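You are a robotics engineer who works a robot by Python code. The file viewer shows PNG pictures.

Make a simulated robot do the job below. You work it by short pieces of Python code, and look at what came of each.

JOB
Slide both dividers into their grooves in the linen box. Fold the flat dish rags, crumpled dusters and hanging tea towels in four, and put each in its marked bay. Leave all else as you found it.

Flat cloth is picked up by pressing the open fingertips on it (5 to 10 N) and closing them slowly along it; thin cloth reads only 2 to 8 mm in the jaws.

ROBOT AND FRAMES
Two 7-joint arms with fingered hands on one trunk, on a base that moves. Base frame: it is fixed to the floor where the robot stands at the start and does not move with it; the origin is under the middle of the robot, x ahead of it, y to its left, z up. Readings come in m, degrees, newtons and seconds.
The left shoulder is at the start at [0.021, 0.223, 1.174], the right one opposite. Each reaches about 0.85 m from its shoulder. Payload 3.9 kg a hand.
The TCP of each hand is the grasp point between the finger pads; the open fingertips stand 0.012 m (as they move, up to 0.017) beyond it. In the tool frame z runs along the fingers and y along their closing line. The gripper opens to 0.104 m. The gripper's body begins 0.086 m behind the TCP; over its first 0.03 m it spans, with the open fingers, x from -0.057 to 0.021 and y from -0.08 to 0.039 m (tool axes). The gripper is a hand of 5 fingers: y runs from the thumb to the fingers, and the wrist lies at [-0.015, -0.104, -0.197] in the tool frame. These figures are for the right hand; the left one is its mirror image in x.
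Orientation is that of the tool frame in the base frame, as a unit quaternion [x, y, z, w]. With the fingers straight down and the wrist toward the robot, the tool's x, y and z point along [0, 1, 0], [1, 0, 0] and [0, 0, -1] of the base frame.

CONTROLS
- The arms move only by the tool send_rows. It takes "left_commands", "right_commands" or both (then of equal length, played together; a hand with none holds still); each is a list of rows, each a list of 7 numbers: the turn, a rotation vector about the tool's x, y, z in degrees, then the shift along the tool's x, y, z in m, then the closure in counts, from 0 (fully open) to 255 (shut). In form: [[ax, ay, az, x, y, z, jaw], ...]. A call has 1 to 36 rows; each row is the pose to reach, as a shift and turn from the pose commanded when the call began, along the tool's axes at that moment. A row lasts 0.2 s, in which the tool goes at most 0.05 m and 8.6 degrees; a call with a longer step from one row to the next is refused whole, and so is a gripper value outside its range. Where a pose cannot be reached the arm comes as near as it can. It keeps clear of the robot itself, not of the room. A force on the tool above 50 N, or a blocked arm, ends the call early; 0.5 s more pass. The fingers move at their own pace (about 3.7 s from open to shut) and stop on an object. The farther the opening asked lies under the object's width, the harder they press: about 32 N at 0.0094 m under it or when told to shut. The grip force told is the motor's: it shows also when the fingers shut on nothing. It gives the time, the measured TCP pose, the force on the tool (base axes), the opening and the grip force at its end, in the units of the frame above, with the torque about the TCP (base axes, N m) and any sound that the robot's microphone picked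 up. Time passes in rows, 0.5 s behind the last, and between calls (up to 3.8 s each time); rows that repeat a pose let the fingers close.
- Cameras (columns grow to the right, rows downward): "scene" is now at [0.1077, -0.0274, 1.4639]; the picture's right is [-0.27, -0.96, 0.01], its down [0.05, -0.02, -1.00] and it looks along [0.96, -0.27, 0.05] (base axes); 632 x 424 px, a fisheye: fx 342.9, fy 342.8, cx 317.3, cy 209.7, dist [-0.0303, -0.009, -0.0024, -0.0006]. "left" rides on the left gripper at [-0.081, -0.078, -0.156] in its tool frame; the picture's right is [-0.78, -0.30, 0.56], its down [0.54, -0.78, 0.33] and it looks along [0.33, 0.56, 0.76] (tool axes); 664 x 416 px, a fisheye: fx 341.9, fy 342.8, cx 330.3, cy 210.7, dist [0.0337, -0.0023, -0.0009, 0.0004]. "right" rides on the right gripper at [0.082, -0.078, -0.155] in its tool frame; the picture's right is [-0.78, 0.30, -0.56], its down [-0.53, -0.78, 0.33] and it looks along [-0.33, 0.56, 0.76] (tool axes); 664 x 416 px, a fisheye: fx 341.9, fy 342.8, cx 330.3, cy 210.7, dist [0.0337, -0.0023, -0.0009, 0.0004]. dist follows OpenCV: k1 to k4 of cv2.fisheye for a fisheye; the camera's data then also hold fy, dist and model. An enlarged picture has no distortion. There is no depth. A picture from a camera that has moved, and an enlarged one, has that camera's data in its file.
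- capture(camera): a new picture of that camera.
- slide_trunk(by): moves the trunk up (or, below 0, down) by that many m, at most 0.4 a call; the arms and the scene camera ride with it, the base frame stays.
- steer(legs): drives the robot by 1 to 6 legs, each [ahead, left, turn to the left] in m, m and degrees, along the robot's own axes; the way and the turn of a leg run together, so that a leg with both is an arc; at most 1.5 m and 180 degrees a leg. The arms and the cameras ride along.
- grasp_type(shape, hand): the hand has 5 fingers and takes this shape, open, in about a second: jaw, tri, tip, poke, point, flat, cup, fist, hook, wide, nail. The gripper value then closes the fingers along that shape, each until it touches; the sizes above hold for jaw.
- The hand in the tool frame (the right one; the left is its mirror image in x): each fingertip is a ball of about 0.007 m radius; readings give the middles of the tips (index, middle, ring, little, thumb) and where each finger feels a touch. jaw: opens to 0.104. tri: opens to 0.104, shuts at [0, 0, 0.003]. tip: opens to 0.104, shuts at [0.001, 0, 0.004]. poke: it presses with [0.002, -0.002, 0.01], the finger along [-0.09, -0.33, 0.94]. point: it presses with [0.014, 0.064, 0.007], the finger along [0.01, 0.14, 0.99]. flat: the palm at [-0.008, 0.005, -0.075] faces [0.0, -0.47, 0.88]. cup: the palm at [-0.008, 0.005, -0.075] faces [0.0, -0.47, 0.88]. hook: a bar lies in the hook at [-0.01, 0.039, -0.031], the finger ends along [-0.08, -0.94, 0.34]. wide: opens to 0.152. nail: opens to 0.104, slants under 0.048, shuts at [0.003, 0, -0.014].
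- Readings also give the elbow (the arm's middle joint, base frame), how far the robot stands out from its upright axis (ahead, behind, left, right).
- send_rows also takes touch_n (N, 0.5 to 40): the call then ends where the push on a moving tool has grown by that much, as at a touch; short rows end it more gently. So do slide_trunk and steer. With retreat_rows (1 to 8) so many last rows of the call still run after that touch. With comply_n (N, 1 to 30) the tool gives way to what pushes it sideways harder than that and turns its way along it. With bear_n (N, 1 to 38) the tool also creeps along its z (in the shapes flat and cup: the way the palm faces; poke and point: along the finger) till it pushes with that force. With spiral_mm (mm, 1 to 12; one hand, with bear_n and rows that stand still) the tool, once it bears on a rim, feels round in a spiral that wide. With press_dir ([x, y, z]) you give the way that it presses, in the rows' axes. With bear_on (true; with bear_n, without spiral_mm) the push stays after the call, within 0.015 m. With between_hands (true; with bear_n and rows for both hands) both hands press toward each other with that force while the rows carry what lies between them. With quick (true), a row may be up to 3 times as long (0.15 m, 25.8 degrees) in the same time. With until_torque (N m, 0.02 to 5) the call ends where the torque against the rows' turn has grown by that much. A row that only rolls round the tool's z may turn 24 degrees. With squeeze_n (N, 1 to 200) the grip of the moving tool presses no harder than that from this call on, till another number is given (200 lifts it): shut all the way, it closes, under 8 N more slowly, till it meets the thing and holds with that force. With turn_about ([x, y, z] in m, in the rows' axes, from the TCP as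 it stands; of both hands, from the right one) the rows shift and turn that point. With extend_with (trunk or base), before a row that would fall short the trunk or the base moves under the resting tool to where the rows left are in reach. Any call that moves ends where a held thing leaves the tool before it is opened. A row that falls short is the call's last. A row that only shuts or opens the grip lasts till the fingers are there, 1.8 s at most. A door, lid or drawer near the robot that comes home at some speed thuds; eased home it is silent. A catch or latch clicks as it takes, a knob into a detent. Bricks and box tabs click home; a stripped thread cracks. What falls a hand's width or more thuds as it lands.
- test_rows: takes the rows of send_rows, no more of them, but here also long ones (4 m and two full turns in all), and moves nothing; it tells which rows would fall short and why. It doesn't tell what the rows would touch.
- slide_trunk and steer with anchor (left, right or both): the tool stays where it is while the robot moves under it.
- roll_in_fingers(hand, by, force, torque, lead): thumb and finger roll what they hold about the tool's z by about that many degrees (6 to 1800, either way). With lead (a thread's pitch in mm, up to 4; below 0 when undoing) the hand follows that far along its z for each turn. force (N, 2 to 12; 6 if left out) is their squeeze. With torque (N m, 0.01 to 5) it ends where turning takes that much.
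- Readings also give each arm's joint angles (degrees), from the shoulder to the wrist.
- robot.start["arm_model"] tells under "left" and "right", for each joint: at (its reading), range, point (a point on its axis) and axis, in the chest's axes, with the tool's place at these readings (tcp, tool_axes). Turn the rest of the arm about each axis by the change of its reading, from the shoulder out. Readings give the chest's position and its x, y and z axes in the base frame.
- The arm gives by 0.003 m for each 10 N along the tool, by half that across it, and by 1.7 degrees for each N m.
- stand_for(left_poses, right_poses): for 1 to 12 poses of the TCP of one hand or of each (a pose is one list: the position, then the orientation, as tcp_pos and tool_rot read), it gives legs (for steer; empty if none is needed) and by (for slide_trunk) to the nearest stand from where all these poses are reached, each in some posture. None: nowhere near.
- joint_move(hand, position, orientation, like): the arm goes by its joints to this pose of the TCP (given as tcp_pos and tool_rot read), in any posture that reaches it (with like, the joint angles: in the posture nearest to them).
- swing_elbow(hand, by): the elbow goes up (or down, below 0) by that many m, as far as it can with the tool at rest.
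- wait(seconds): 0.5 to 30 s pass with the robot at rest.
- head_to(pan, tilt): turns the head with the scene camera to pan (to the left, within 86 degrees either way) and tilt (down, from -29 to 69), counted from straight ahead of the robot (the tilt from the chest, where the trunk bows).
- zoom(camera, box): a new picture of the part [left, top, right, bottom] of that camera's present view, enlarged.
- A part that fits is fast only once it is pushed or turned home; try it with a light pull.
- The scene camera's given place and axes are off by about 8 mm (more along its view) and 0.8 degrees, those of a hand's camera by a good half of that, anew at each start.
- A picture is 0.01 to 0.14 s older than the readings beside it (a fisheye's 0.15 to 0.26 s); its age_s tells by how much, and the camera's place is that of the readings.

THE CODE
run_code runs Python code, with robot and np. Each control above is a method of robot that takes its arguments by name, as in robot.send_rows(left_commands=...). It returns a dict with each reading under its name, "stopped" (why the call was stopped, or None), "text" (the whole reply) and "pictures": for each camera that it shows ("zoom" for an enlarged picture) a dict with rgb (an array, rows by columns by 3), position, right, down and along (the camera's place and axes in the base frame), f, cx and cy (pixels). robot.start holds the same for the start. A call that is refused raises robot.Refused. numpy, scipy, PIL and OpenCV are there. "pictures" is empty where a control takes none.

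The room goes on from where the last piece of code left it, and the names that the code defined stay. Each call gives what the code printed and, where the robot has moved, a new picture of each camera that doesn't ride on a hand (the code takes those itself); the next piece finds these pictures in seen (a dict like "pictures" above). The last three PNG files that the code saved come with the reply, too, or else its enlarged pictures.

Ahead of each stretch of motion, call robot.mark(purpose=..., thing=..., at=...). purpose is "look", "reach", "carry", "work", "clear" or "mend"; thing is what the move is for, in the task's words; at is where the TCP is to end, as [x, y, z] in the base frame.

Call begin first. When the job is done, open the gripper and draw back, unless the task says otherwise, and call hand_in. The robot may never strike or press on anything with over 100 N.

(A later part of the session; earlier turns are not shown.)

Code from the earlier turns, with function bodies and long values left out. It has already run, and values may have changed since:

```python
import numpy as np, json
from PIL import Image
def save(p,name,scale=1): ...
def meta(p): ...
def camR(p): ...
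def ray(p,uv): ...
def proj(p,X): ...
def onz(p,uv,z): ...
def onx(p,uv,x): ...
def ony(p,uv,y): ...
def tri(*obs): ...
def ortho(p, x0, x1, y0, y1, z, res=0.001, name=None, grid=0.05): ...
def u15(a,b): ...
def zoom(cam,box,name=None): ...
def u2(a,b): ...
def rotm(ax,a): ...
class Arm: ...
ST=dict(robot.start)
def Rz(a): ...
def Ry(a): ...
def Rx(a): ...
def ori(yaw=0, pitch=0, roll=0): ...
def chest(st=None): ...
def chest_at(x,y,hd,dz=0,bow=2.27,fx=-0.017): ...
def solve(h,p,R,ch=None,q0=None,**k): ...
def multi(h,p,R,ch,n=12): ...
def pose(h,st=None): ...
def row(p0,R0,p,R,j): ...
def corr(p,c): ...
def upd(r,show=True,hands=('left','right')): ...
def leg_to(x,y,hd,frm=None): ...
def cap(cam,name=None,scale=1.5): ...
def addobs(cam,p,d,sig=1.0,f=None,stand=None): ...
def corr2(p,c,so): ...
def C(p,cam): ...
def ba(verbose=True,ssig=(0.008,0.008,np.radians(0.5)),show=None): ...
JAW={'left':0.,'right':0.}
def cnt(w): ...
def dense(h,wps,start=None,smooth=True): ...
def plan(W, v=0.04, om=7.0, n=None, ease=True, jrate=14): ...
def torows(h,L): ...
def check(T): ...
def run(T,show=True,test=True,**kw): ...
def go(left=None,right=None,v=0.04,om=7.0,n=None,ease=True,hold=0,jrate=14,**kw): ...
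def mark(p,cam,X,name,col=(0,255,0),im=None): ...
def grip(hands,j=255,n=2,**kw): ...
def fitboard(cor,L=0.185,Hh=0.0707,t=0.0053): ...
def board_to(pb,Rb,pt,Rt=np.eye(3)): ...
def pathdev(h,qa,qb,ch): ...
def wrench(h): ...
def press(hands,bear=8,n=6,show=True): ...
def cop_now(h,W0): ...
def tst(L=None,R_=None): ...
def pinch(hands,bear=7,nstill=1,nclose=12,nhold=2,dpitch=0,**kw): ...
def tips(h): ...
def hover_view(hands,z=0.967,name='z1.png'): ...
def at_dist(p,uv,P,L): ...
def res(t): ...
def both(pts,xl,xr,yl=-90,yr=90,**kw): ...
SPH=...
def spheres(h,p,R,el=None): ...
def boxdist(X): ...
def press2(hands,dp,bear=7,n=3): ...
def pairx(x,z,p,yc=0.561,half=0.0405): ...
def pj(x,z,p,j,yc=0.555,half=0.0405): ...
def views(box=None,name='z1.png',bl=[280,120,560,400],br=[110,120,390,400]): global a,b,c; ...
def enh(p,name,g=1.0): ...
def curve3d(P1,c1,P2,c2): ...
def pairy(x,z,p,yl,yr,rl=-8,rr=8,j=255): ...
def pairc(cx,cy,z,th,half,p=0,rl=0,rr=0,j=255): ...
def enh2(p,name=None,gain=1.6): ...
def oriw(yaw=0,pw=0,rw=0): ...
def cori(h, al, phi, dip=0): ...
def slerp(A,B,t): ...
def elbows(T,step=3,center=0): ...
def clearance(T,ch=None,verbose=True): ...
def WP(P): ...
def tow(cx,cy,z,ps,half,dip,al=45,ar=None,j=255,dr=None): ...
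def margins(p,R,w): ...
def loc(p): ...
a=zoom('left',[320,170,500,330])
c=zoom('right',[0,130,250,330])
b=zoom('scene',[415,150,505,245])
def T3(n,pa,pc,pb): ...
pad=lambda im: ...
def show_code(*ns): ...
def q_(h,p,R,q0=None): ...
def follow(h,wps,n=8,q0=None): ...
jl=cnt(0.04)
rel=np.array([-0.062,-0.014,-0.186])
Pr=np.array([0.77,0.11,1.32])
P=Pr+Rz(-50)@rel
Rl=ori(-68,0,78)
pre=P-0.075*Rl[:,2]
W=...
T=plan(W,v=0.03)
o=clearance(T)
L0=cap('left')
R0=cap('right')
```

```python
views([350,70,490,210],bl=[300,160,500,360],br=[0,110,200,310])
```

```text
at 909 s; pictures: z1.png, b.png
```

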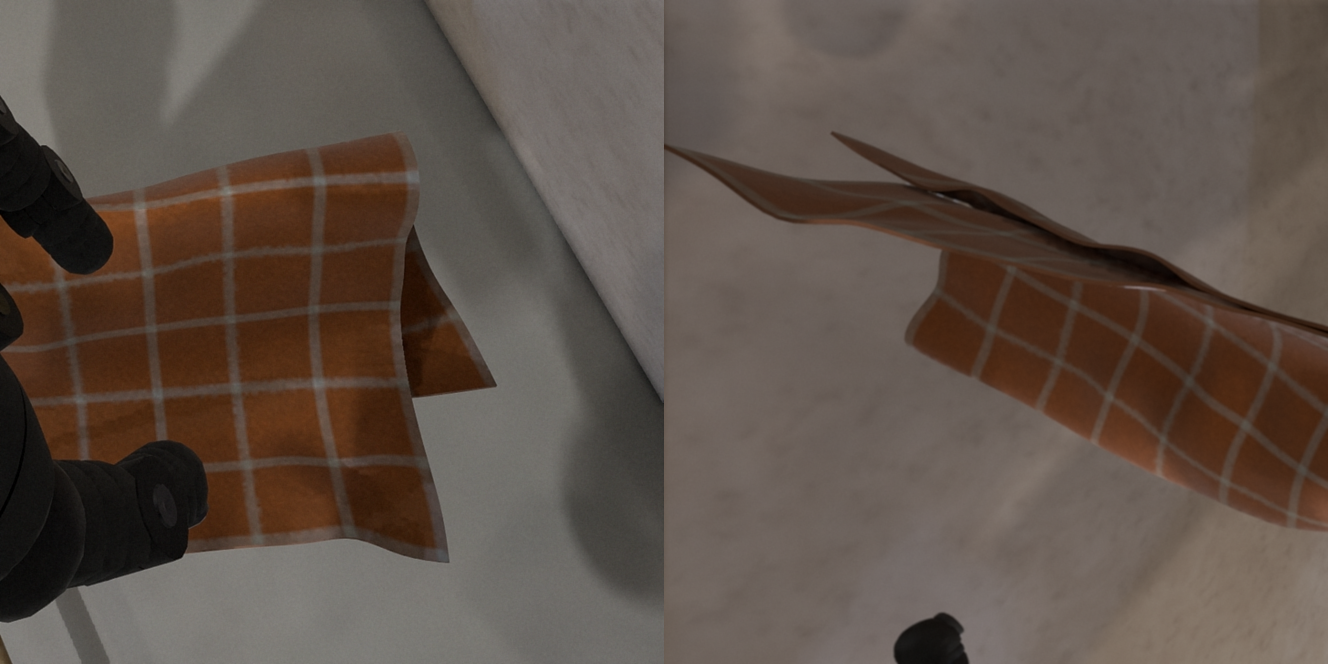

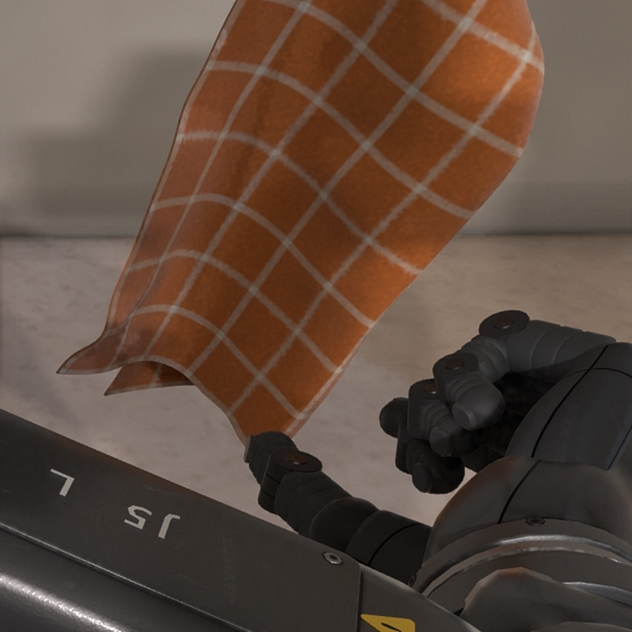

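```python
views([350,70,490,210],bl=[300,160,500,360],br=[0,90,200,290])
```

```text
at 912 s; pictures: z1.png, b.png
```

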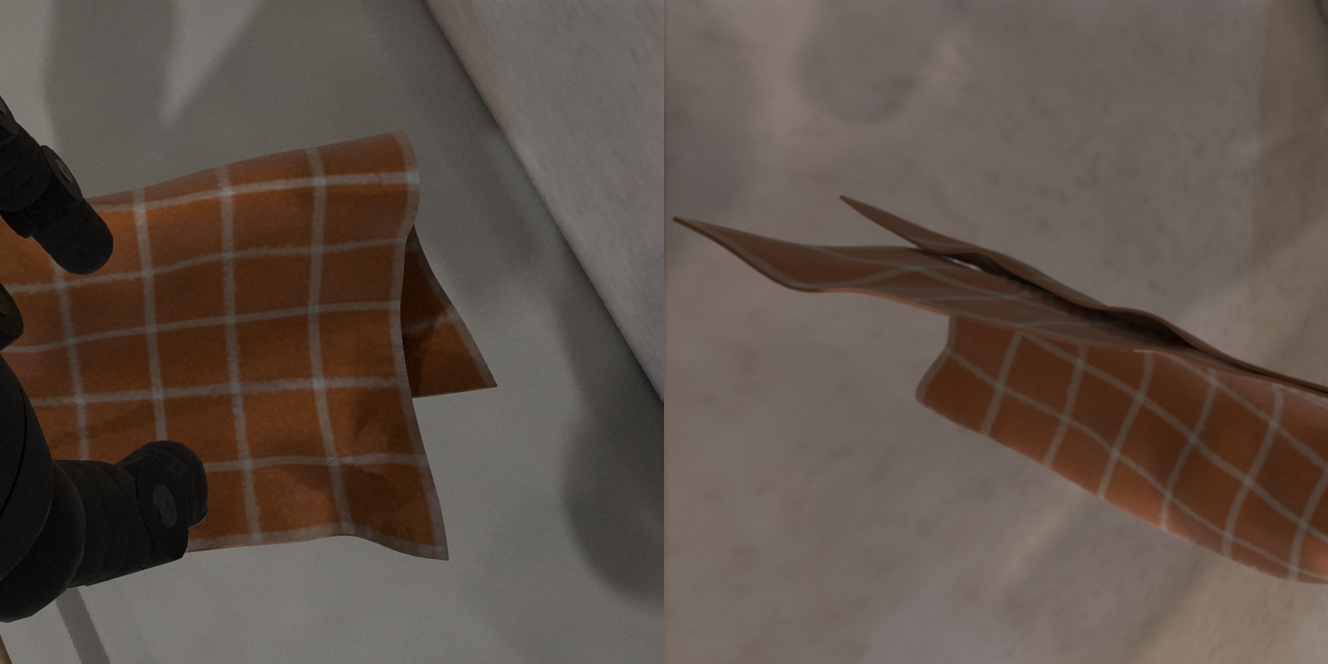

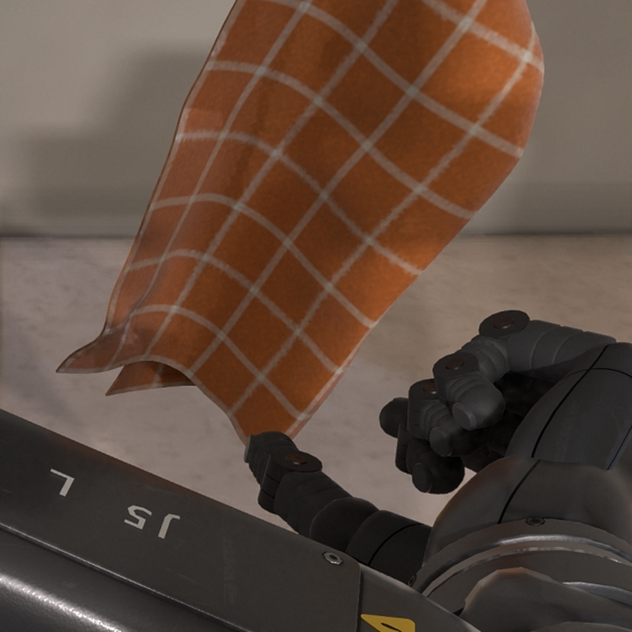

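```python
A_,C_,B_=C(a,'left'),C(c,'right'),C(b,'scene')
C2=T3('C2',(448,560),(673-664,217),(56,373))
C1=T3('C1',(497,386),(839-664,195),(106,396))
T3('e2_1',(348,531),(775-664,281),(106,330))
T3('e2_2',(256,541),(850-664,291),(124,272))
T3('b2_1',(424,460),None,(110,370))
T3('b2_2',(405,383),None,(143,359))
T3('b2_3',(400,306),None,(188,378))
T3('b2_4',(408,238),(949-664,352),(230,414))
T3('M1',(402,131),(917-664,398),None)
T3('g2_11',(335,463),None,(122,338))
T3('g2_12',(320,383),None,(160,308))
T3('g2_13',(313,308),None,(219,336))
T3('b1_1',(453,314),None,(160,386))
print(tips('left')[[0,4]],tips('right')[[0,4]])
```

```text
C2 [0.7472 0.2076 1.1137] [0.0015, 0.002, 0.0011]
C1 [0.7833 0.1777 1.0778] [0.0015, 0.0022, 0.0011]
e2_1 [0.7437 0.1913 1.1341] [0.0026, 0.0051, 0.0034]
e2_2 [0.7466 0.1871 1.1577] [0.005, 0.0083, 0.0041]
b2_1 [0.7607 0.1826 1.1072] [0.0005, 0.0005]
b2_2 [0.7791 0.1641 1.1015] [0.0002, 0.0002]
b2_3 [0.7782 0.1427 1.0919] [0.0001, 0.0001]
b2_4 [0.7602 0.126  1.0823] [0.0012, 0.0013, 0.002]
M1 [0.7429 0.1053 1.0659] [0.0075, 0.0075]
g2_11 [0.7563 0.1767 1.1279] [0.0038, 0.0038]
g2_12 [0.7862 0.1563 1.1239] [0.0027, 0.0027]
g2_13 [0.7756 0.1327 1.1153] [0.0009, 0.0009]
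b1_1 [0.7916 0.1518 1.0786] [0.0006, 0.0006]
[[0.6641 0.0974 1.1483]
 [0.6423 0.1486 1.1489]] [[0.7755 0.1093 1.3152]
 [0.7637 0.108  1.3193]]
at 912 s; pictures: none, as the robot has not moved
```

```python
jl=cnt(0.05)
P=np.array([0.7545,0.1815,1.129]); Rl=ori(25,0,-70); pre=P-0.06*Rl[:,2]; print(pre)
Wl=[((0.625,0.16,1.11),ori(-42,0,38),jl),((0.64,0.22,1.09),ori(-5,0,-15),jl),((0.70,0.255,1.135),ori(20,0,-58),jl),(P-0.04*Rl[:,2],Rl,jl),(P,Rl,jl)]
T=plan({'left':Wl},v=0.03); o=clearance(T); elbows(T,6); print(o[:,0].round(3))
print(len(T['left']),robot.test_rows(left_commands=torows('left',T['left'][:36]))['text'][:300])
pts=np.array([p+R@np.array([0,s*0.032,0.004]) for p,R,j in T['left'] for s in (1,-1)])
for nm,X in(('C2',C2),('M1',np.array([0.743,0.105,1.066])),('e2_1',np.array([0.7437,0.1913,1.134])),('C1',C1)): print(nm,np.linalg.norm(pts-X,axis=1).min().round(3))
```

```text
[0.7307 0.2326 1.1495]
rows 30 hands 0.051 (row 9, spheres 10/18) box -0.007 (row 21) top -0.031 wall 0.310 ik 0.0000
left
   0 [0.648 0.123 1.146] [106.  -9. -95. 105.  24. -96.  21.] [0.532 0.427 1.261] 0.0
   6 [0.626 0.154 1.114] [  97.   -9.  -79.   99.   40. -108.   34.] [0.54  0.428 1.216] 0.0
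   12 [0.629 0.19  1.097] [  86.   -0.  -64.  101.   46. -111.   53.] [0.548 0.478 1.158] 0.0
   18 [0.643 0.225 1.091] [  71.   11.  -50.  113.   42. -106.   77.] [0.529 0.544 1.079] 0.0
   24 [0.69  0.254 1.131] [ 56.  16. -38. 122.  28. -90.  97.] [0.488 0.579 1.011] 0.0
   29 [0.754 0.182 1.129] [ 51.   5. -42. 107.   7. -71. 107.] [0.478 0.512 0.98 ] 0.0
[0.119 0.109 0.097 0.087 0.078 0.07  0.062 0.057 0.053 0.051 0.052 0.053 0.057 0.063 0.071 0.081 0.092 0.094 0.095 0.096 0.098 0.1   0.099 0.092
 0.087 0.085 0.082 0.075 0.076 0.081]
30 every row is in reach
left fingertips at the last pose, as now bent (base frame): [[0.781, 0.189, 1.127], [0.731, 0.222, 1.137], [0.723, 0.233, 1.124], [0.718, 0.242, 1.115], [0.731, 0.167, 1.128]]
C2 0.039
M1 0.087
e2_1 0.026
C1 0.052
at 912 s; pictures: scene
```

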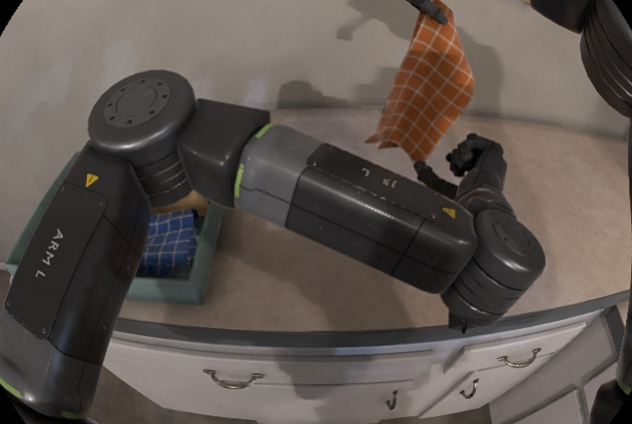

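```python
q_save=list(ST['left_joint angles'])
for q0 in ([129.,-14.,-112.,105.,39.,-82.,42.],[122.,-13.,-106.,105.,33.,-87.,34.]):
    ST['left_joint angles']=q0
    o=clearance(T); elbows(T,6)
ST['left_joint angles']=q_save
```

```text
rows 30 hands 0.051 (row 9, spheres 10/18) box 0.056 (row 28) top 0.116 wall 0.310 ik 0.0000
left
   0 [0.648 0.123 1.146] [ 129.  -14. -110.  105.   42.  -82.   42.] [0.475 0.4   1.367] 0.0
   6 [0.626 0.154 1.114] [121.  -8. -99.  99.  63. -88.  50.] [0.502 0.431 1.339] 0.0
   12 [0.629 0.19  1.097] [113.   6. -91. 101.  72. -85.  69.] [0.528 0.511 1.3  ] 0.0
   18 [0.643 0.225 1.091] [103.  24. -86. 113.  65. -76.  98.] [0.524 0.612 1.245] 0.0
   24 [0.69  0.254 1.131] [ 91.  36. -79. 122.  41. -66. 130.] [0.498 0.678 1.184] 0.0
   29 [0.754 0.182 1.129] [ 81.  22. -78. 107.  17. -63. 147.] [0.528 0.604 1.132] 0.0
rows 30 hands 0.051 (row 9, spheres 10/18) box 0.009 (row 29) top 0.064 wall 0.310 ik 0.0000
left
   0 [0.648 0.123 1.146] [ 121.  -12. -105.  105.   36.  -88.   35.] [0.501 0.413 1.333] 0.0
   6 [0.626 0.154 1.114] [112.  -8. -92.  99.  56. -96.  45.] [0.523 0.435 1.298] 0.0
   12 [0.629 0.19  1.097] [103.   5. -81. 101.  64. -95.  65.] [0.543 0.507 1.251] 0.0
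   18 [0.643 0.225 1.091] [ 91.  22. -73. 113.  59. -87.  92.] [0.534 0.601 1.186] 0.0
   24 [0.69  0.254 1.131] [ 78.  33. -64. 122.  39. -74. 120.] [0.501 0.661 1.124] 0.0
   29 [0.754 0.182 1.129] [ 70.  19. -65. 107.  14. -66. 134.] [0.518 0.587 1.075] 0.0
at 912 s; pictures: none, as the robot has not moved
```

```python
robot.mark(purpose='mend',thing='orange dish rag, take one free corner to open it out',at=P.tolist())
r=upd(robot.swing_elbow(hand='left',by=0.12),True,['left'])
T=plan({'left':Wl},v=0.03); o=clearance(T); assert o[:,3].min()>0.04 and o[:,0].min()>0.02
r=run({'left':T['left'][:17]})
T2={'left':T['left'][17:]}; o=clearance(T2); elbows(T2,4)
if o[:,3].min()>0.035 and not r['stopped']:
    r=run(T2)
    views([330,70,470,210],bl=[270,180,470,380],br=[0,90,200,290])
```

```text
t 913.6 stopped: None base [0.2043, 0.2769, -0.3] chest [0.1804, 0.2768, 1.1856]
  left [0.6517 0.1209 1.1491] ypr [-68.   -0.1  78.4] F [0.5, 0.0, 0.0] M [-0.01, 0.02, -0.02] w 0.0394 g 0.0 q [132.1, -15.5, -113.2, 105.5, 41.1, -79.8, 43.8] el [0.461, 0.394, 1.38]
rows 30 hands 0.050 (row 9, spheres 10/18) box 0.071 (row 29) top 0.116 wall 0.309 ik 0.0000
t 918.6 stopped: None base [0.2043, 0.2769, -0.3] chest [0.1808, 0.2778, 1.1866]
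  left [0.6367 0.214  1.0903] ypr [-8.6 -0.3 -9.3] F [0.2, -0.3, -0.2] M [0.04, 0.01, 0.0] w 0.049 g 0.0 q [97.2, 16.3, -77.6, 108.1, 63.6, -89.0, 84.8] el [0.538, 0.572, 1.221]
  | left joints allow a turn about the tool's z of: [210.0, -130.0]
rows 13 hands 0.075 (row 10, spheres 11/11) box 0.018 (row 12) top 0.075 wall 0.310 ik 0.0000
left
   0 [0.64  0.219 1.09 ] [ 95.  19. -76. 110.  62. -87.  89.] [0.537 0.588 1.209] 0.0
   4 [0.661 0.243 1.109] [ 87.  30. -71. 119.  51. -79. 107.] [0.516 0.645 1.168] 0.0
   8 [0.703 0.254 1.136] [ 77.  34. -66. 121.  34. -71. 127.] [0.498 0.666 1.123] 0.0
   12 [0.754 0.182 1.129] [ 72.  20. -68. 107.  15. -65. 137.] [0.521 0.591 1.086] 0.0
at 919 s; pictures: scene
```

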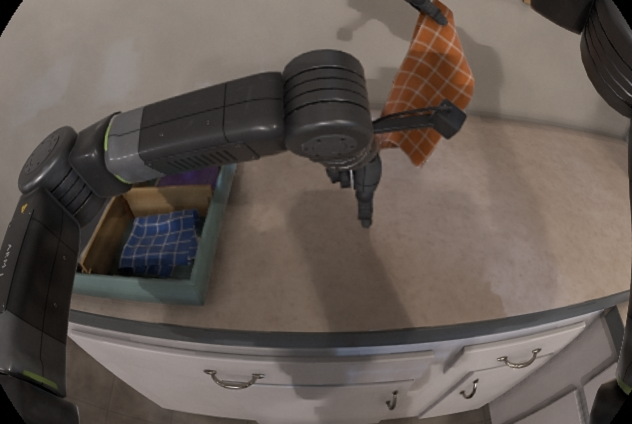

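```python
r=upd(robot.swing_elbow(hand='left',by=0.09),True,['left'])
T=plan({'left':Wl[2:]},v=0.03); o=clearance(T); elbows(T,4); assert o[:,3].min()>0.06 and o[:,0].min()>0.02
r=run(T)
views([330,70,470,210],bl=[270,180,470,380],br=[0,90,200,290])
```

```text
t 921.6 stopped: None base [0.2043, 0.2769, -0.3] chest [0.1806, 0.2777, 1.1852]
  left [0.6364 0.2138 1.0904] ypr [-8.6 -0.3 -9.3] F [-0.1, -0.4, -0.4] M [0.03, -0.04, 0.02] w 0.049 g 0.0 q [116.2, 17.0, -97.6, 108.1, 75.3, -70.8, 91.6] el [0.512, 0.576, 1.314]
rows 14 hands 0.075 (row 11, spheres 11/11) box 0.097 (row 13) top 0.130 wall 0.310 ik 0.0000
left
   0 [0.637 0.22  1.093] [116.  19. -97. 110.  74. -70.  94.] [0.512 0.587 1.311] 0.0
   4 [0.654 0.249 1.114] [112.  32. -95. 119.  61. -64. 116.] [0.494 0.656 1.28 ] 0.0
   8 [0.692 0.255 1.132] [102.  37. -92. 122.  41. -60. 139.] [0.491 0.682 1.232] 0.0
   12 [0.751 0.192 1.135] [ 91.  25. -89. 109.  19. -60. 157.] [0.527 0.62  1.182] 0.0
   13 [0.754 0.181 1.129] [ 91.  23. -89. 107.  18. -60. 157.] [0.531 0.609 1.178] 0.0
t 925.0 stopped: None base [0.2043, 0.2769, -0.3] chest [0.1813, 0.2779, 1.185]
  left [0.7549 0.181  1.1294] ypr [ 25.    0.1 -69.8] F [0.1, 0.4, 0.6] M [0.03, 0.08, -0.07] w 0.049 g 0.1 q [85.0, 22.6, -82.0, 107.5, 17.8, -62.0, 150.3] el [0.529, 0.606, 1.15]
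  | left joints allow a turn about the tool's z of: [70.0, -100.0]
at 926 s; pictures: scene, z1.png, b.png
```

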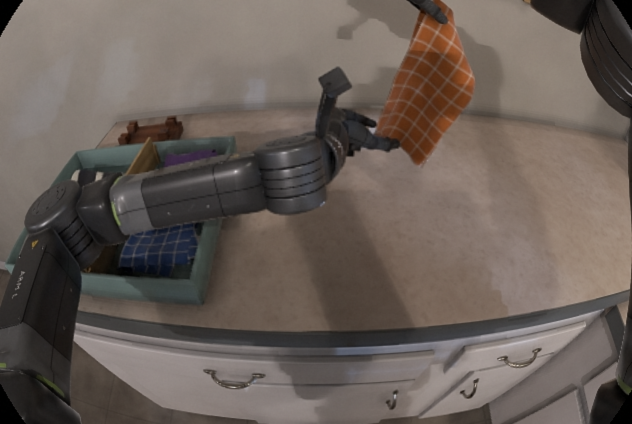

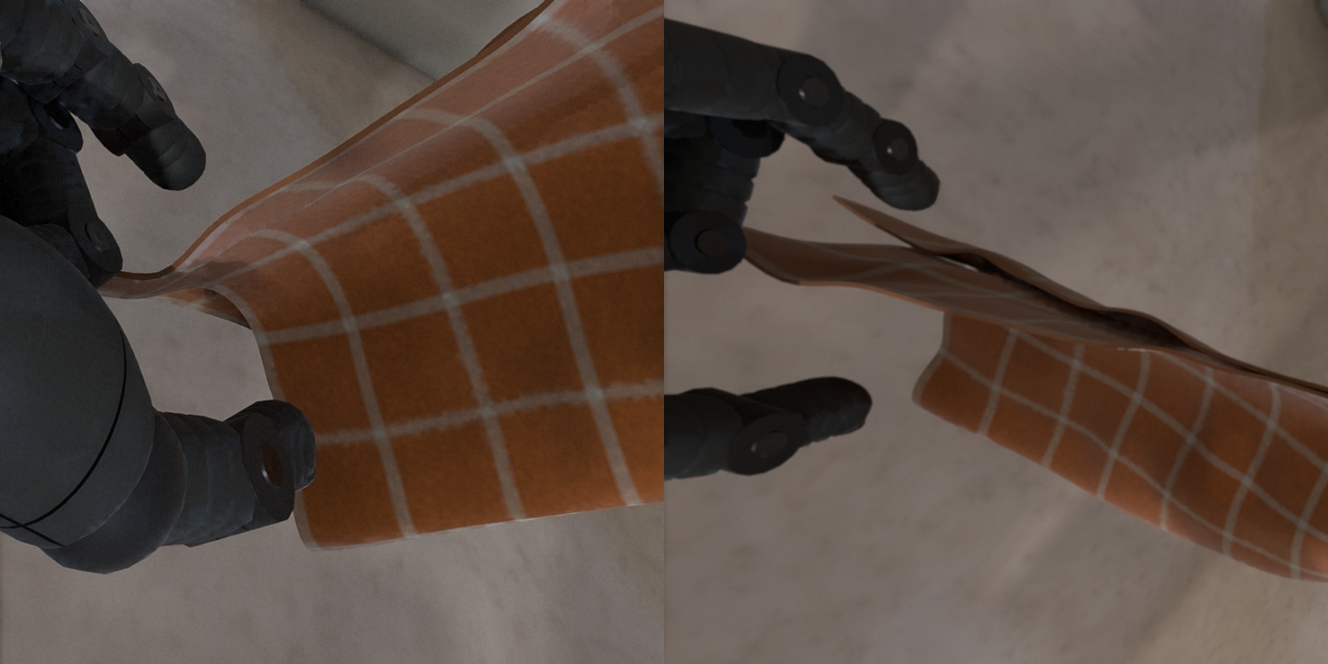

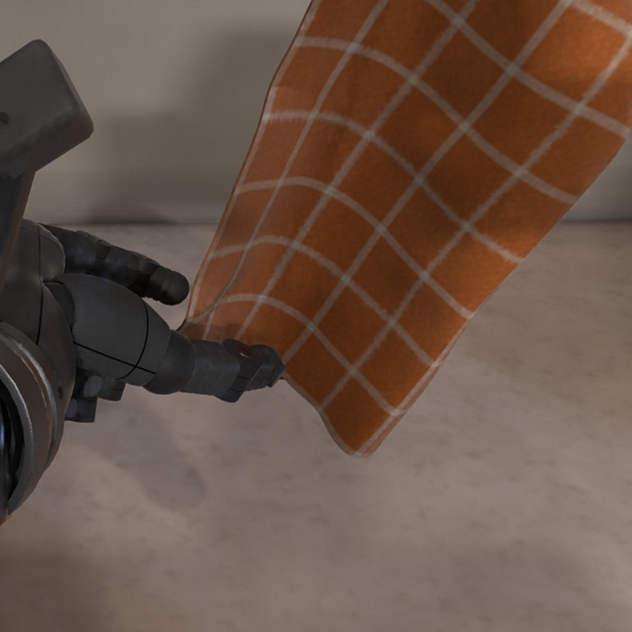

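```python
A_,C_,B_=C(a,'left'),C(c,'right'),C(b,'scene')
pl,Rl_=pose('left')
im1=mark(a,'left',np.array([C1,C2,pl]),None); im2=mark(c,'right',np.array([C1,C2,pl]),None)
Image.fromarray(np.hstack([enh({'rgb':im1},None),enh({'rgb':im2},None)])).save('z1.png')
```

```text
at 926 s; pictures: z1.png
```

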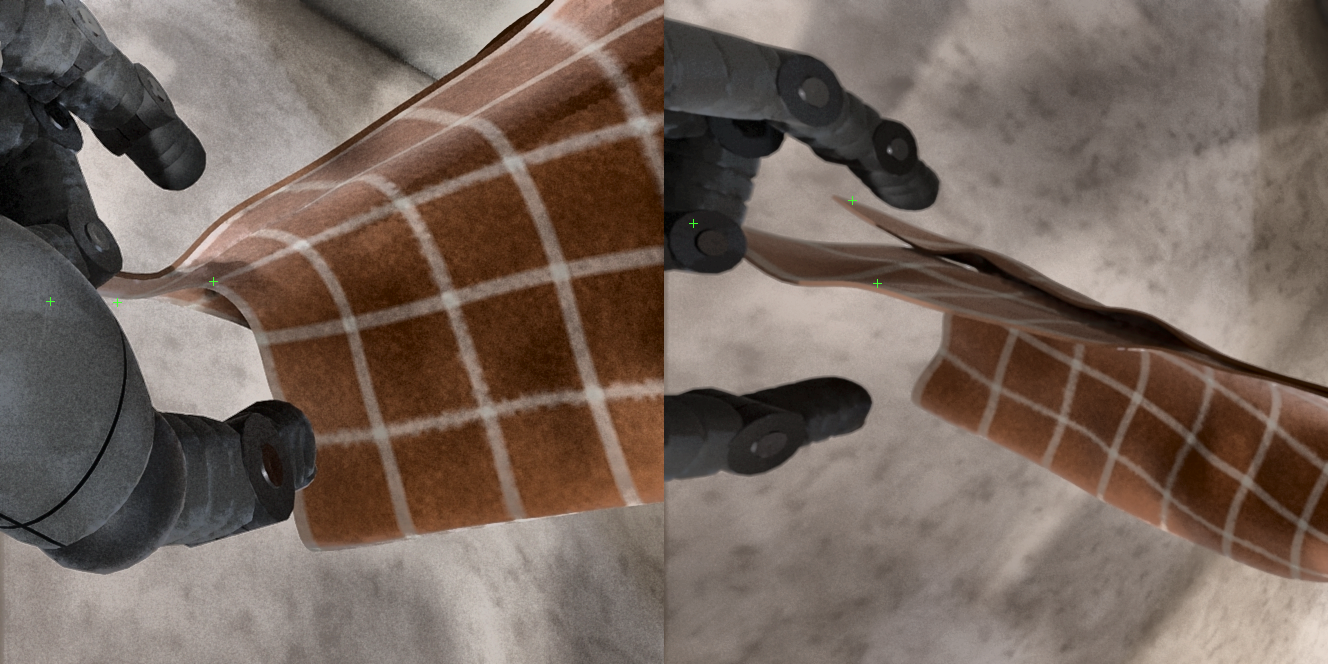

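```python
def shut(h,n=9,hold=2,sq=12):
    js=list(np.linspace(JAW[h],255,n+1)[1:])+[255]*hold
    r=upd(robot.send_rows(**{h+'_commands':[[0,0,0,0,0,0,float(j)] for j in js]},squeeze_n=sq),True,[h]); JAW[h]=255; return r
r=shut('left')
views([330,70,470,210],bl=[270,180,470,380],br=[0,90,200,290])
```

```text
t 934.0 stopped: None base [0.2043, 0.2769, -0.3] chest [0.1812, 0.2781, 1.185]
  left [0.755  0.1817 1.1293] ypr [ 25.   -0.1 -69.8] F [0.0, 0.4, 0.6] M [0.03, 0.07, -0.06] w 0.0116 g 12.2 q [85.0, 22.7, -82.0, 107.5, 17.8, -62.1, 150.4] el [0.529, 0.607, 1.15]
  | left_mean force: [0.12, 0.42, 0.57]
  | right_mean force: [-0.64, -0.56, -0.39]
  | left joints allow a turn about the tool's z of: [70.0, -100.0]
at 935 s; pictures: scene, z1.png, b.png
```

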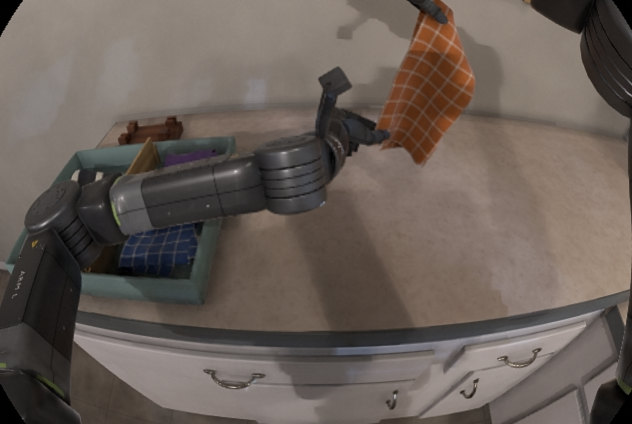

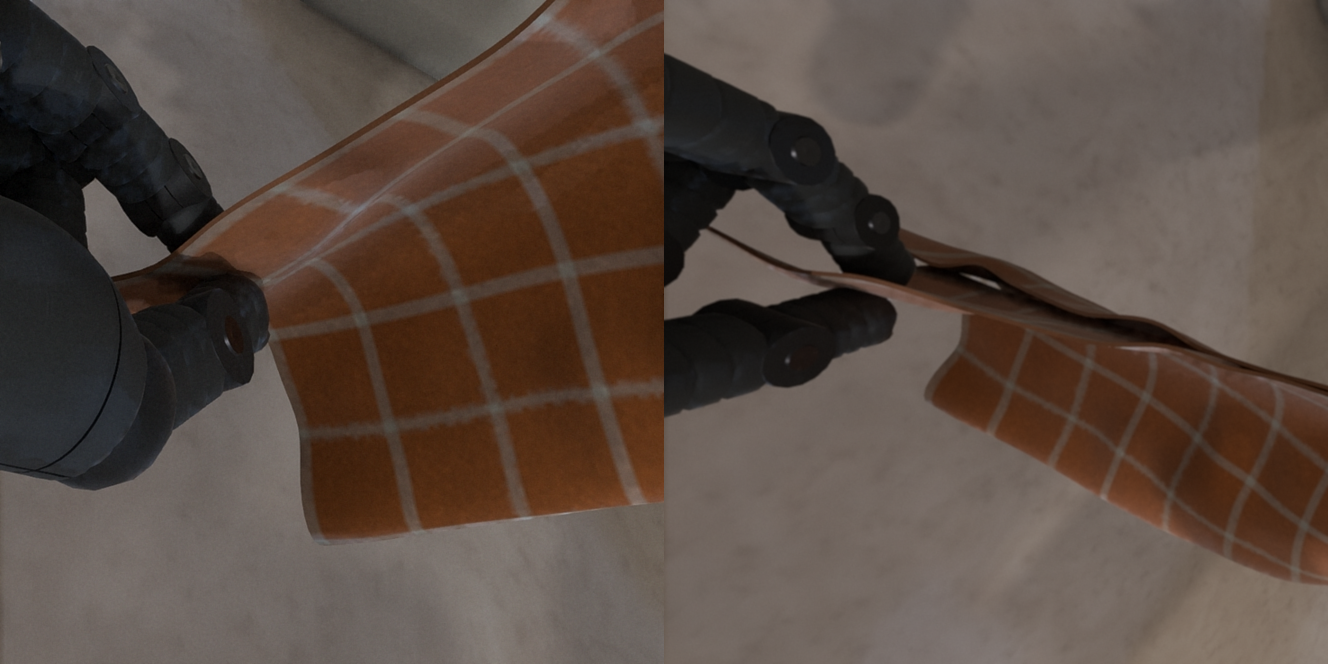

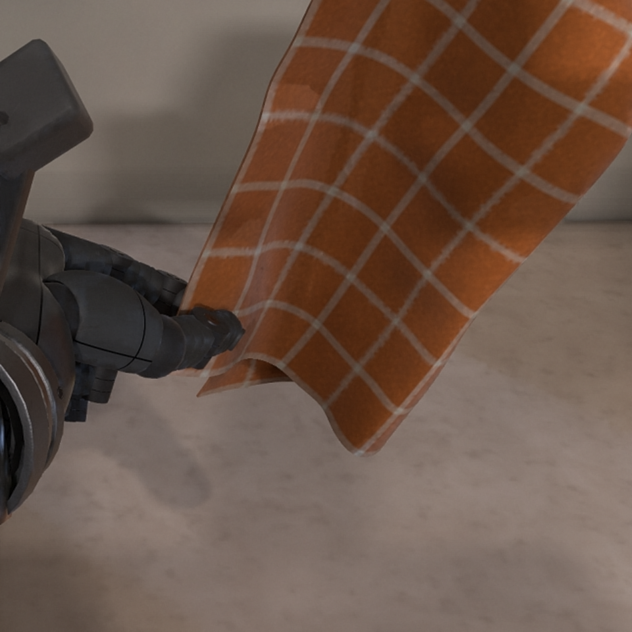

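```python
def swing(cx,cy,cz,an,d,yl,rl,yr,rr,j=255,th=0):
    e=Rz(th)@np.array([0,np.cos(np.radians(an)),np.sin(np.radians(an))]); c0=np.array([cx,cy,cz])
    return (c0+d/2*e,ori(yl,0,rl),255),(c0-d/2*e,ori(yr,0,rr),j)
Pq=[swing(0.755,0.14,1.228,-40,0.198,16,-45,-3,-22),swing(0.74,0.13,1.24,0,0.197,8,-10,0,12),swing(0.73,0.12,1.255,35,0.197,4,12,2,42),swing(0.72,0.115,1.268,66,0.197,4,30,4,66)]
T=plan(WP(Pq),v=0.025,om=6); o=clearance(T); elbows(T,7)
print(robot.test_rows(**{h+'_commands':torows(h,T[h][:36]) for h in T})['text'][:200])
```

```text
rows 22 hands 0.026 (row 8, spheres 11/11) box 0.078 (row 0) top 0.135 wall 0.311 ik 0.1333
left
   0 [0.755 0.186 1.132] [ 87.  23. -82. 107.  22. -61. 148.] [0.53  0.611 1.159] 0.0
   7 [0.751 0.223 1.19 ] [111.  20. -86.  90.  72. -71.  99.] [0.519 0.591 1.291] 0.0
   14 [0.734 0.216 1.284] [127.  -5. -89.  52.  85. -95.  59.] [0.486 0.454 1.372] 0.0
   21 [0.72  0.155 1.358] [ 135.  -18.  -96.   20.   80. -109.   32.] [0.444 0.381 1.393] 0.1333
right
   0 [0.769 0.106 1.318] [ 135.    6. -114.   59.   77. -100.   25.] [0.464 0.041 1.402] 0.0
   7 [0.749 0.047 1.273] [ 133.   36. -102.   79.   89.  -87.   39.] [ 0.431 -0.12   1.364] 0.0
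   14 [0.734 0.035 1.213] [119.  59. -93.  90. 106. -64.  42.] [ 0.384 -0.215  1.269] 0.0
   21 [0.72  0.075 1.178] [ 97.  68. -86.  97. 136. -38.  30.] [ 0.356 -0.242  1.198] 0.0
left hand would fall short: row 18, 19, 20, 21, 22 (row 18: the arm would meet the robot's body; short by 0.012 m and 3.0 degrees; no clear posture reaches the last pose from here; it does with the ba
at 939 s; pictures: scene
```

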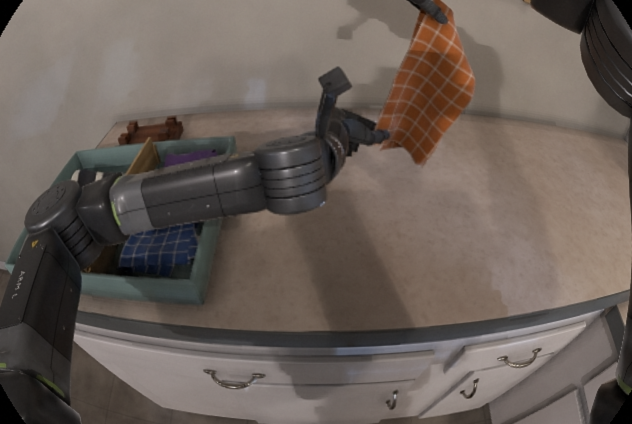

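```python
def swing(cx,cy,cz,an,d,yl,rl,yr,rr,pl=0,pr=0,j=255,th=0):
    e=Rz(th)@np.array([0,np.cos(np.radians(an)),np.sin(np.radians(an))]); c0=np.array([cx,cy,cz])
    return (c0+d/2*e,ori(yl,pl,rl),255),(c0-d/2*e,ori(yr,pr,rr),j)
Pq=[swing(0.755,0.15,1.226,-40,0.198,16,-45,-3,-22,2),swing(0.74,0.18,1.232,0,0.197,6,-12,0,13,6,3),swing(0.72,0.215,1.24,35,0.197,0,8,2,42,10,3),swing(0.70,0.245,1.25,66,0.197,-4,24,4,64,14,0)]
T=plan(WP(Pq),v=0.025,om=6); o=clearance(T); elbows(T,7)
print(robot.test_rows(**{h+'_commands':torows(h,T[h][:36]) for h in T})['text'][:200])
```

```text
rows 22 hands 0.029 (row 8, spheres 11/11) box 0.077 (row 0) top 0.135 wall 0.311 ik 0.0000
left
   0 [0.755 0.186 1.131] [ 87.  23. -82. 107.  21. -61. 148.] [0.53  0.611 1.158] 0.0
   7 [0.752 0.247 1.185] [110.  25. -87.  96.  67. -68. 101.] [0.512 0.62  1.282] 0.0
   14 [0.73  0.291 1.269] [126.  16. -89.  82.  80. -88.  69.] [0.486 0.572 1.365] 0.0
   21 [0.7   0.285 1.34 ] [137.   4. -93.  74.  77. -99.  53.] [0.452 0.505 1.418] 0.0
right
   0 [0.769 0.106 1.318] [ 135.    5. -114.   58.   77. -100.   25.] [0.464 0.041 1.402] 0.0
   7 [0.75  0.075 1.271] [ 133.   33. -101.   80.   88.  -86.   43.] [ 0.438 -0.106  1.368] 0.0
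   14 [0.73  0.105 1.203] [118.  55. -94.  98.  97. -58.  55.] [ 0.402 -0.201  1.276] 0.0
   21 [0.7   0.205 1.16 ] [101.  58. -92. 110. 101. -24.  69.] [ 0.408 -0.212  1.214] 0.0
every row is in reach
left fingertips at the last pose, as now bent (base frame): [[0.707, 0.285, 1.339], [0.681, 0.27, 1.394], [0.677, 0.283, 1.406], [0.676, 0.292, 1.415], [0.693, 0.286, 1.336]]
rig
at 943 s; pictures: scene
```

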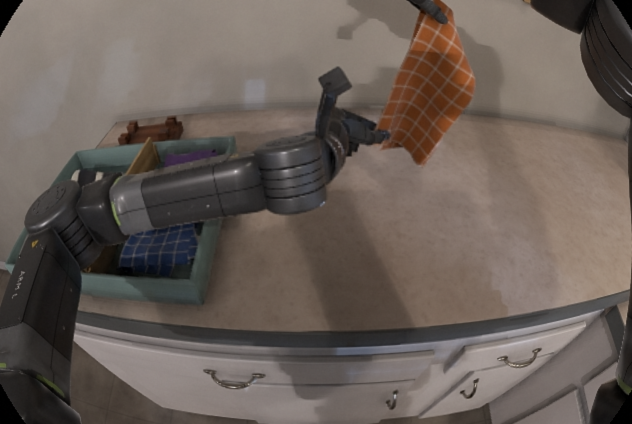

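```python
robot.mark(purpose='mend',thing='orange dish rag, open it out',at=[0.70,0.285,1.34])
r=run(T)
L0=cap('left'); R0=cap('right')
Image.fromarray(np.hstack([L0['rgb'],R0['rgb']]).astype(np.uint8)).save('z1.png')
```

```text
t 948.7 stopped: None base [0.2043, 0.2769, -0.3] chest [0.1804, 0.2761, 1.185]
  left [0.6997 0.2857 1.3394] ypr [-3.9 14.  24. ] F [0.4, -0.3, -0.6] M [0.04, 0.0, 0.03] w 0.0088 g 11.8 q [137.1, 5.0, -92.6, 74.4, 76.9, -99.4, 52.7] el [0.452, 0.508, 1.417]
  right [0.6999 0.2024 1.1597] ypr [ 4.1 -0.  64. ] F [-0.3, -0.9, 0.2] M [0.01, 0.04, -0.03] w 0.0042 g 12.4 q [102.2, 57.6, -93.9, 109.9, 101.8, -23.3, 68.3] el [0.406, -0.212, 1.218]
  | left joints allow a turn about the tool's z of: [100.0, -50.0]
  | right joints allow a turn about the tool's z of: [160.0, -190.0]
at 949 s; pictures: scene, z1.png
```

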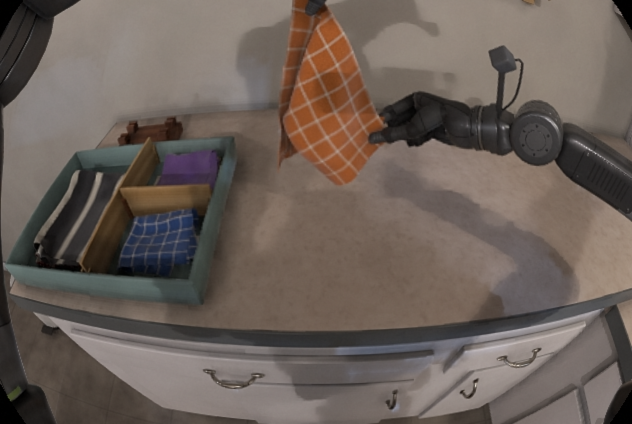

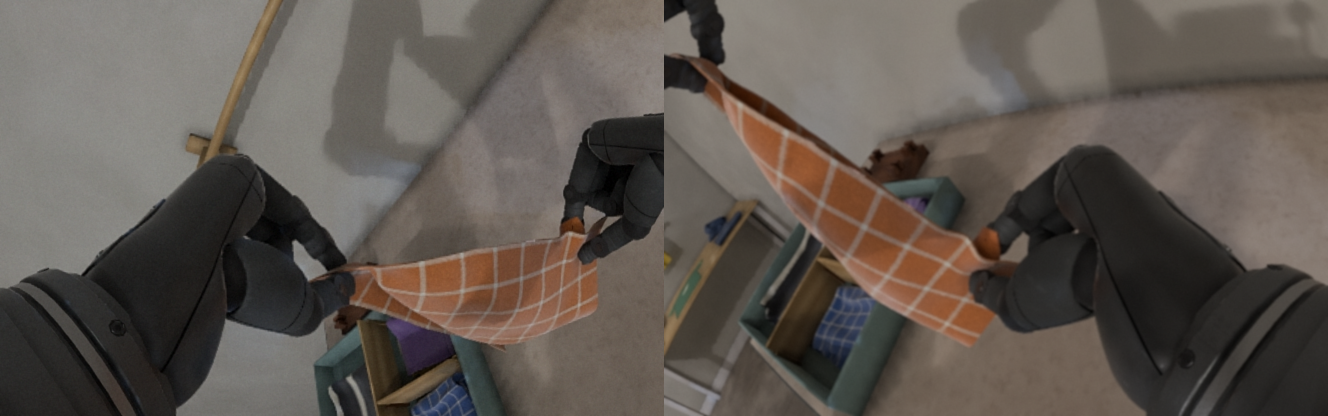

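```python
j=cnt(0.03)
js=list(np.linspace(255,j,7)[1:])+[j]*3
r=upd(robot.send_rows(right_commands=[[0,0,0,0,0,0,float(x)] for x in js]),True,['right']); JAW['right']=j
L0=cap('left'); R0=cap('right')
Image.fromarray(np.hstack([L0['rgb'],R0['rgb']]).astype(np.uint8)).save('z1.png')
```

```text
t 955.9 stopped: None base [0.2043, 0.2769, -0.3] chest [0.1804, 0.2761, 1.185]
  right [0.6999 0.2023 1.1598] ypr [ 4.1 -0.  64. ] F [-0.3, -0.9, 0.3] M [0.01, 0.05, -0.03] w 0.0294 g 0.1 q [102.2, 57.6, -93.9, 109.9, 101.8, -23.3, 68.3] el [0.406, -0.212, 1.218]
  | left_mean force: [0.47, -0.37, -0.5]
  | right_mean force: [-0.31, -0.9, 0.26]
  | right joints allow a turn about the tool's z of: [160.0, -190.0]
at 956 s; pictures: scene, z1.png
```

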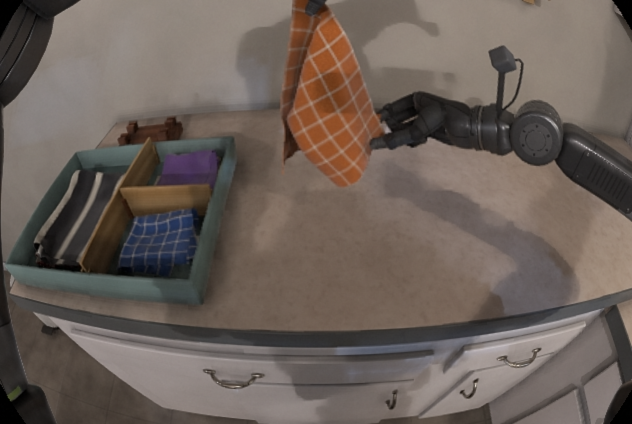

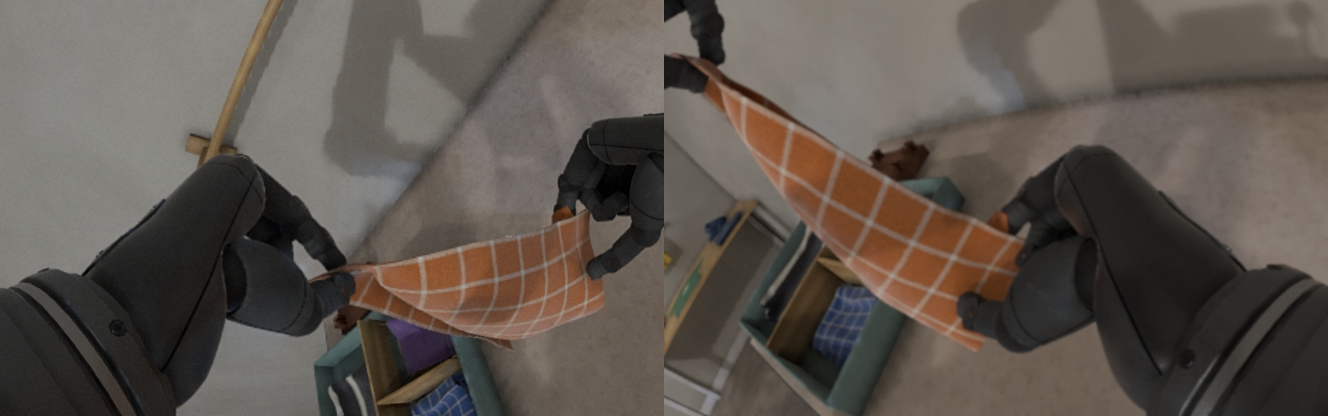

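```python
views([260,40,440,220],bl=[480,160,650,330],br=[250,170,420,340])
```

```text
at 961 s; pictures: z1.png, b.png
```

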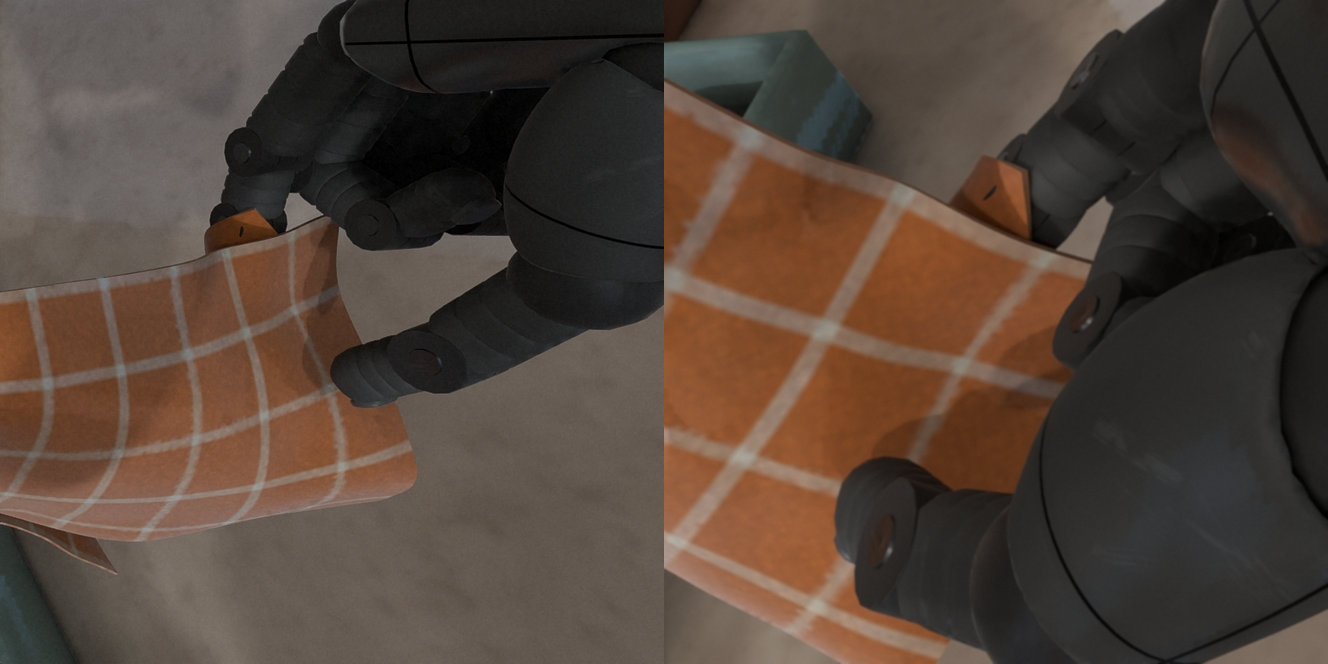

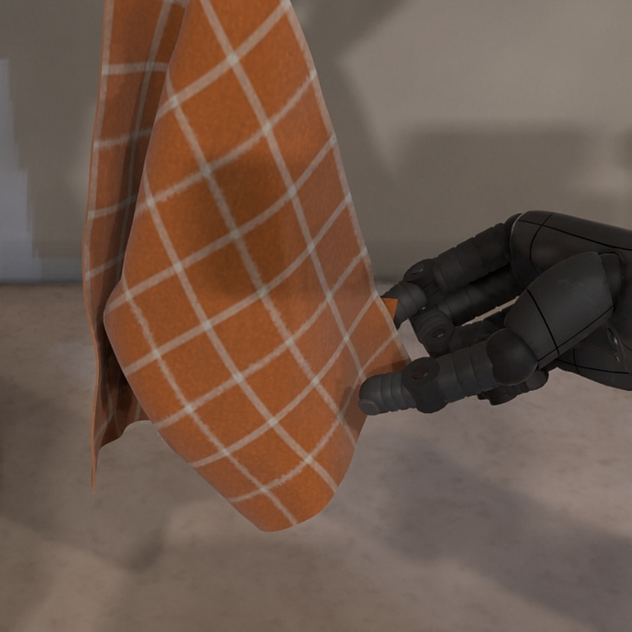

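```python
A_,C_,B_=C(a,'left'),C(c,'right'),C(b,'scene')
C3=T3('C3',(254,209),(986-664,156),(399,299))
C4=T3('C4',(336,216),None,(413,362))
T3('e9',(291,236),(1040-664,258),(397,334))
T3('e8',(225,252),(903-664,190),(376,298))
T3('e7',(173,268),(750-664,132),(364,255))
g91=T3('g9_1',(295,308),(960-664,363),(362,366))
T3('g8_1',(245,330),(826-664,330),(346,338))
T3('g7_1',(187,352),(675-664,275),(330,298))
T3('C1',(117,574),None,(94,494))
print(tips('right')[[0,1,4]],pose('right'))
```

```text
C3 [0.7209 0.1909 1.1839] [0.0027, 0.0029, 0.003]
C4 [0.7256 0.1796 1.1465] [0.0014, 0.0014]
e9 [0.7166 0.1905 1.1668] [0.0021, 0.0015, 0.0013]
e8 [0.7136 0.2027 1.1869] [0.0022, 0.0016, 0.002]
e7 [0.7059 0.2108 1.2103] [0.0024, 0.0018, 0.0018]
g9_1 [0.7029 0.2058 1.1574] [0.0017, 0.0018, 0.0003]
g8_1 [0.6959 0.2159 1.1765] [0.0025, 0.002, 0.0008]
g7_1 [0.6897 0.2254 1.1988] [0.0022, 0.0016, 0.0012]
C1 [0.6761 0.3285 1.1079] [0.0008, 0.0008]
[[0.7221 0.2079 1.1582]
 [0.6995 0.1565 1.1735]
 [0.6773 0.2037 1.1581]] (array([0.6999, 0.2023, 1.1598]), array([[-0.0313,  0.9974, -0.0645],
       [ 0.4375,  0.0717,  0.8964],
       [ 0.8987, -0.0002, -0.4386]]))
at 961 s; pictures: none, as the robot has not moved
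```

```python
robot.mark(purpose='mend',thing='orange dish rag, take the neighbouring corner alone',at=[0.71,0.15,1.16])
r=go(right=[((0.712,0.150,1.162),ori(12,0,68),cnt(0.042))],v=0.015,hold=3)
L0=cap('left'); R0=cap('right')
Image.fromarray(np.hstack([L0['rgb'],R0['rgb']]).astype(np.uint8)).save('z1.png')
```

```text
t 963.1 stopped: None base [0.2043, 0.2769, -0.3] chest [0.1804, 0.2759, 1.185]
  right [0.7113 0.151  1.1618] ypr [11.8  0.1 67.8] F [0.0, -1.0, 0.2] M [0.01, 0.05, -0.01] w 0.0393 g 0.0 q [86.8, 59.7, -76.2, 98.2, 131.0, -36.7, 32.1] el [0.398, -0.219, 1.173]
  | left_mean force: [0.39, -0.32, -0.44]
  | right_mean force: [-0.09, -1.01, 0.16]
  | right joints allow a turn about the tool's z of: [130.0, -120.0]
at 963 s; pictures: scene, z1.png
```

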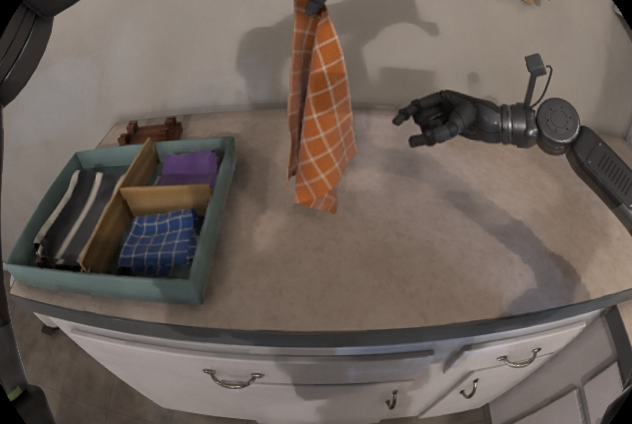

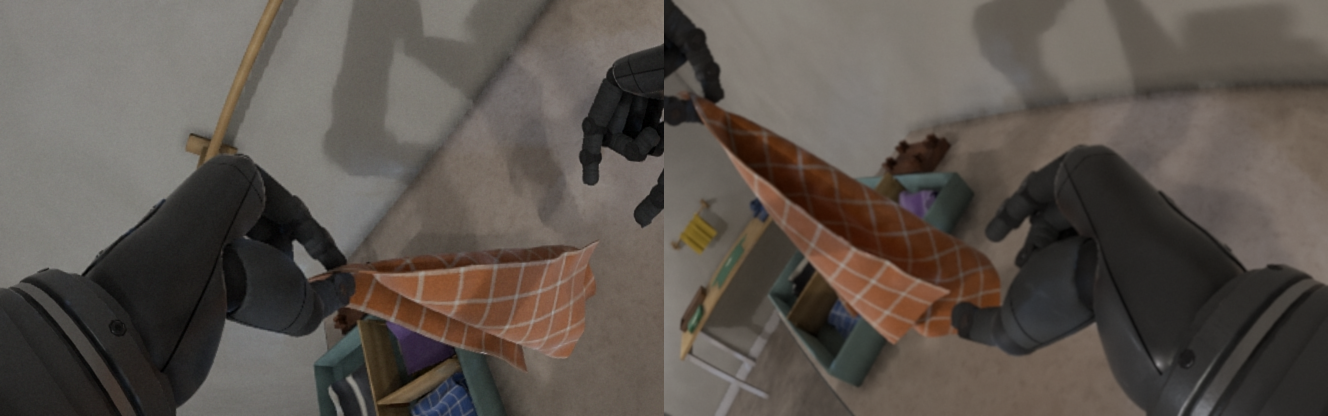

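```python
views([260,70,420,230],bl=[470,200,640,370],br=[170,200,340,370])
```

```text
at 968 s; pictures: z1.png, b.png
```

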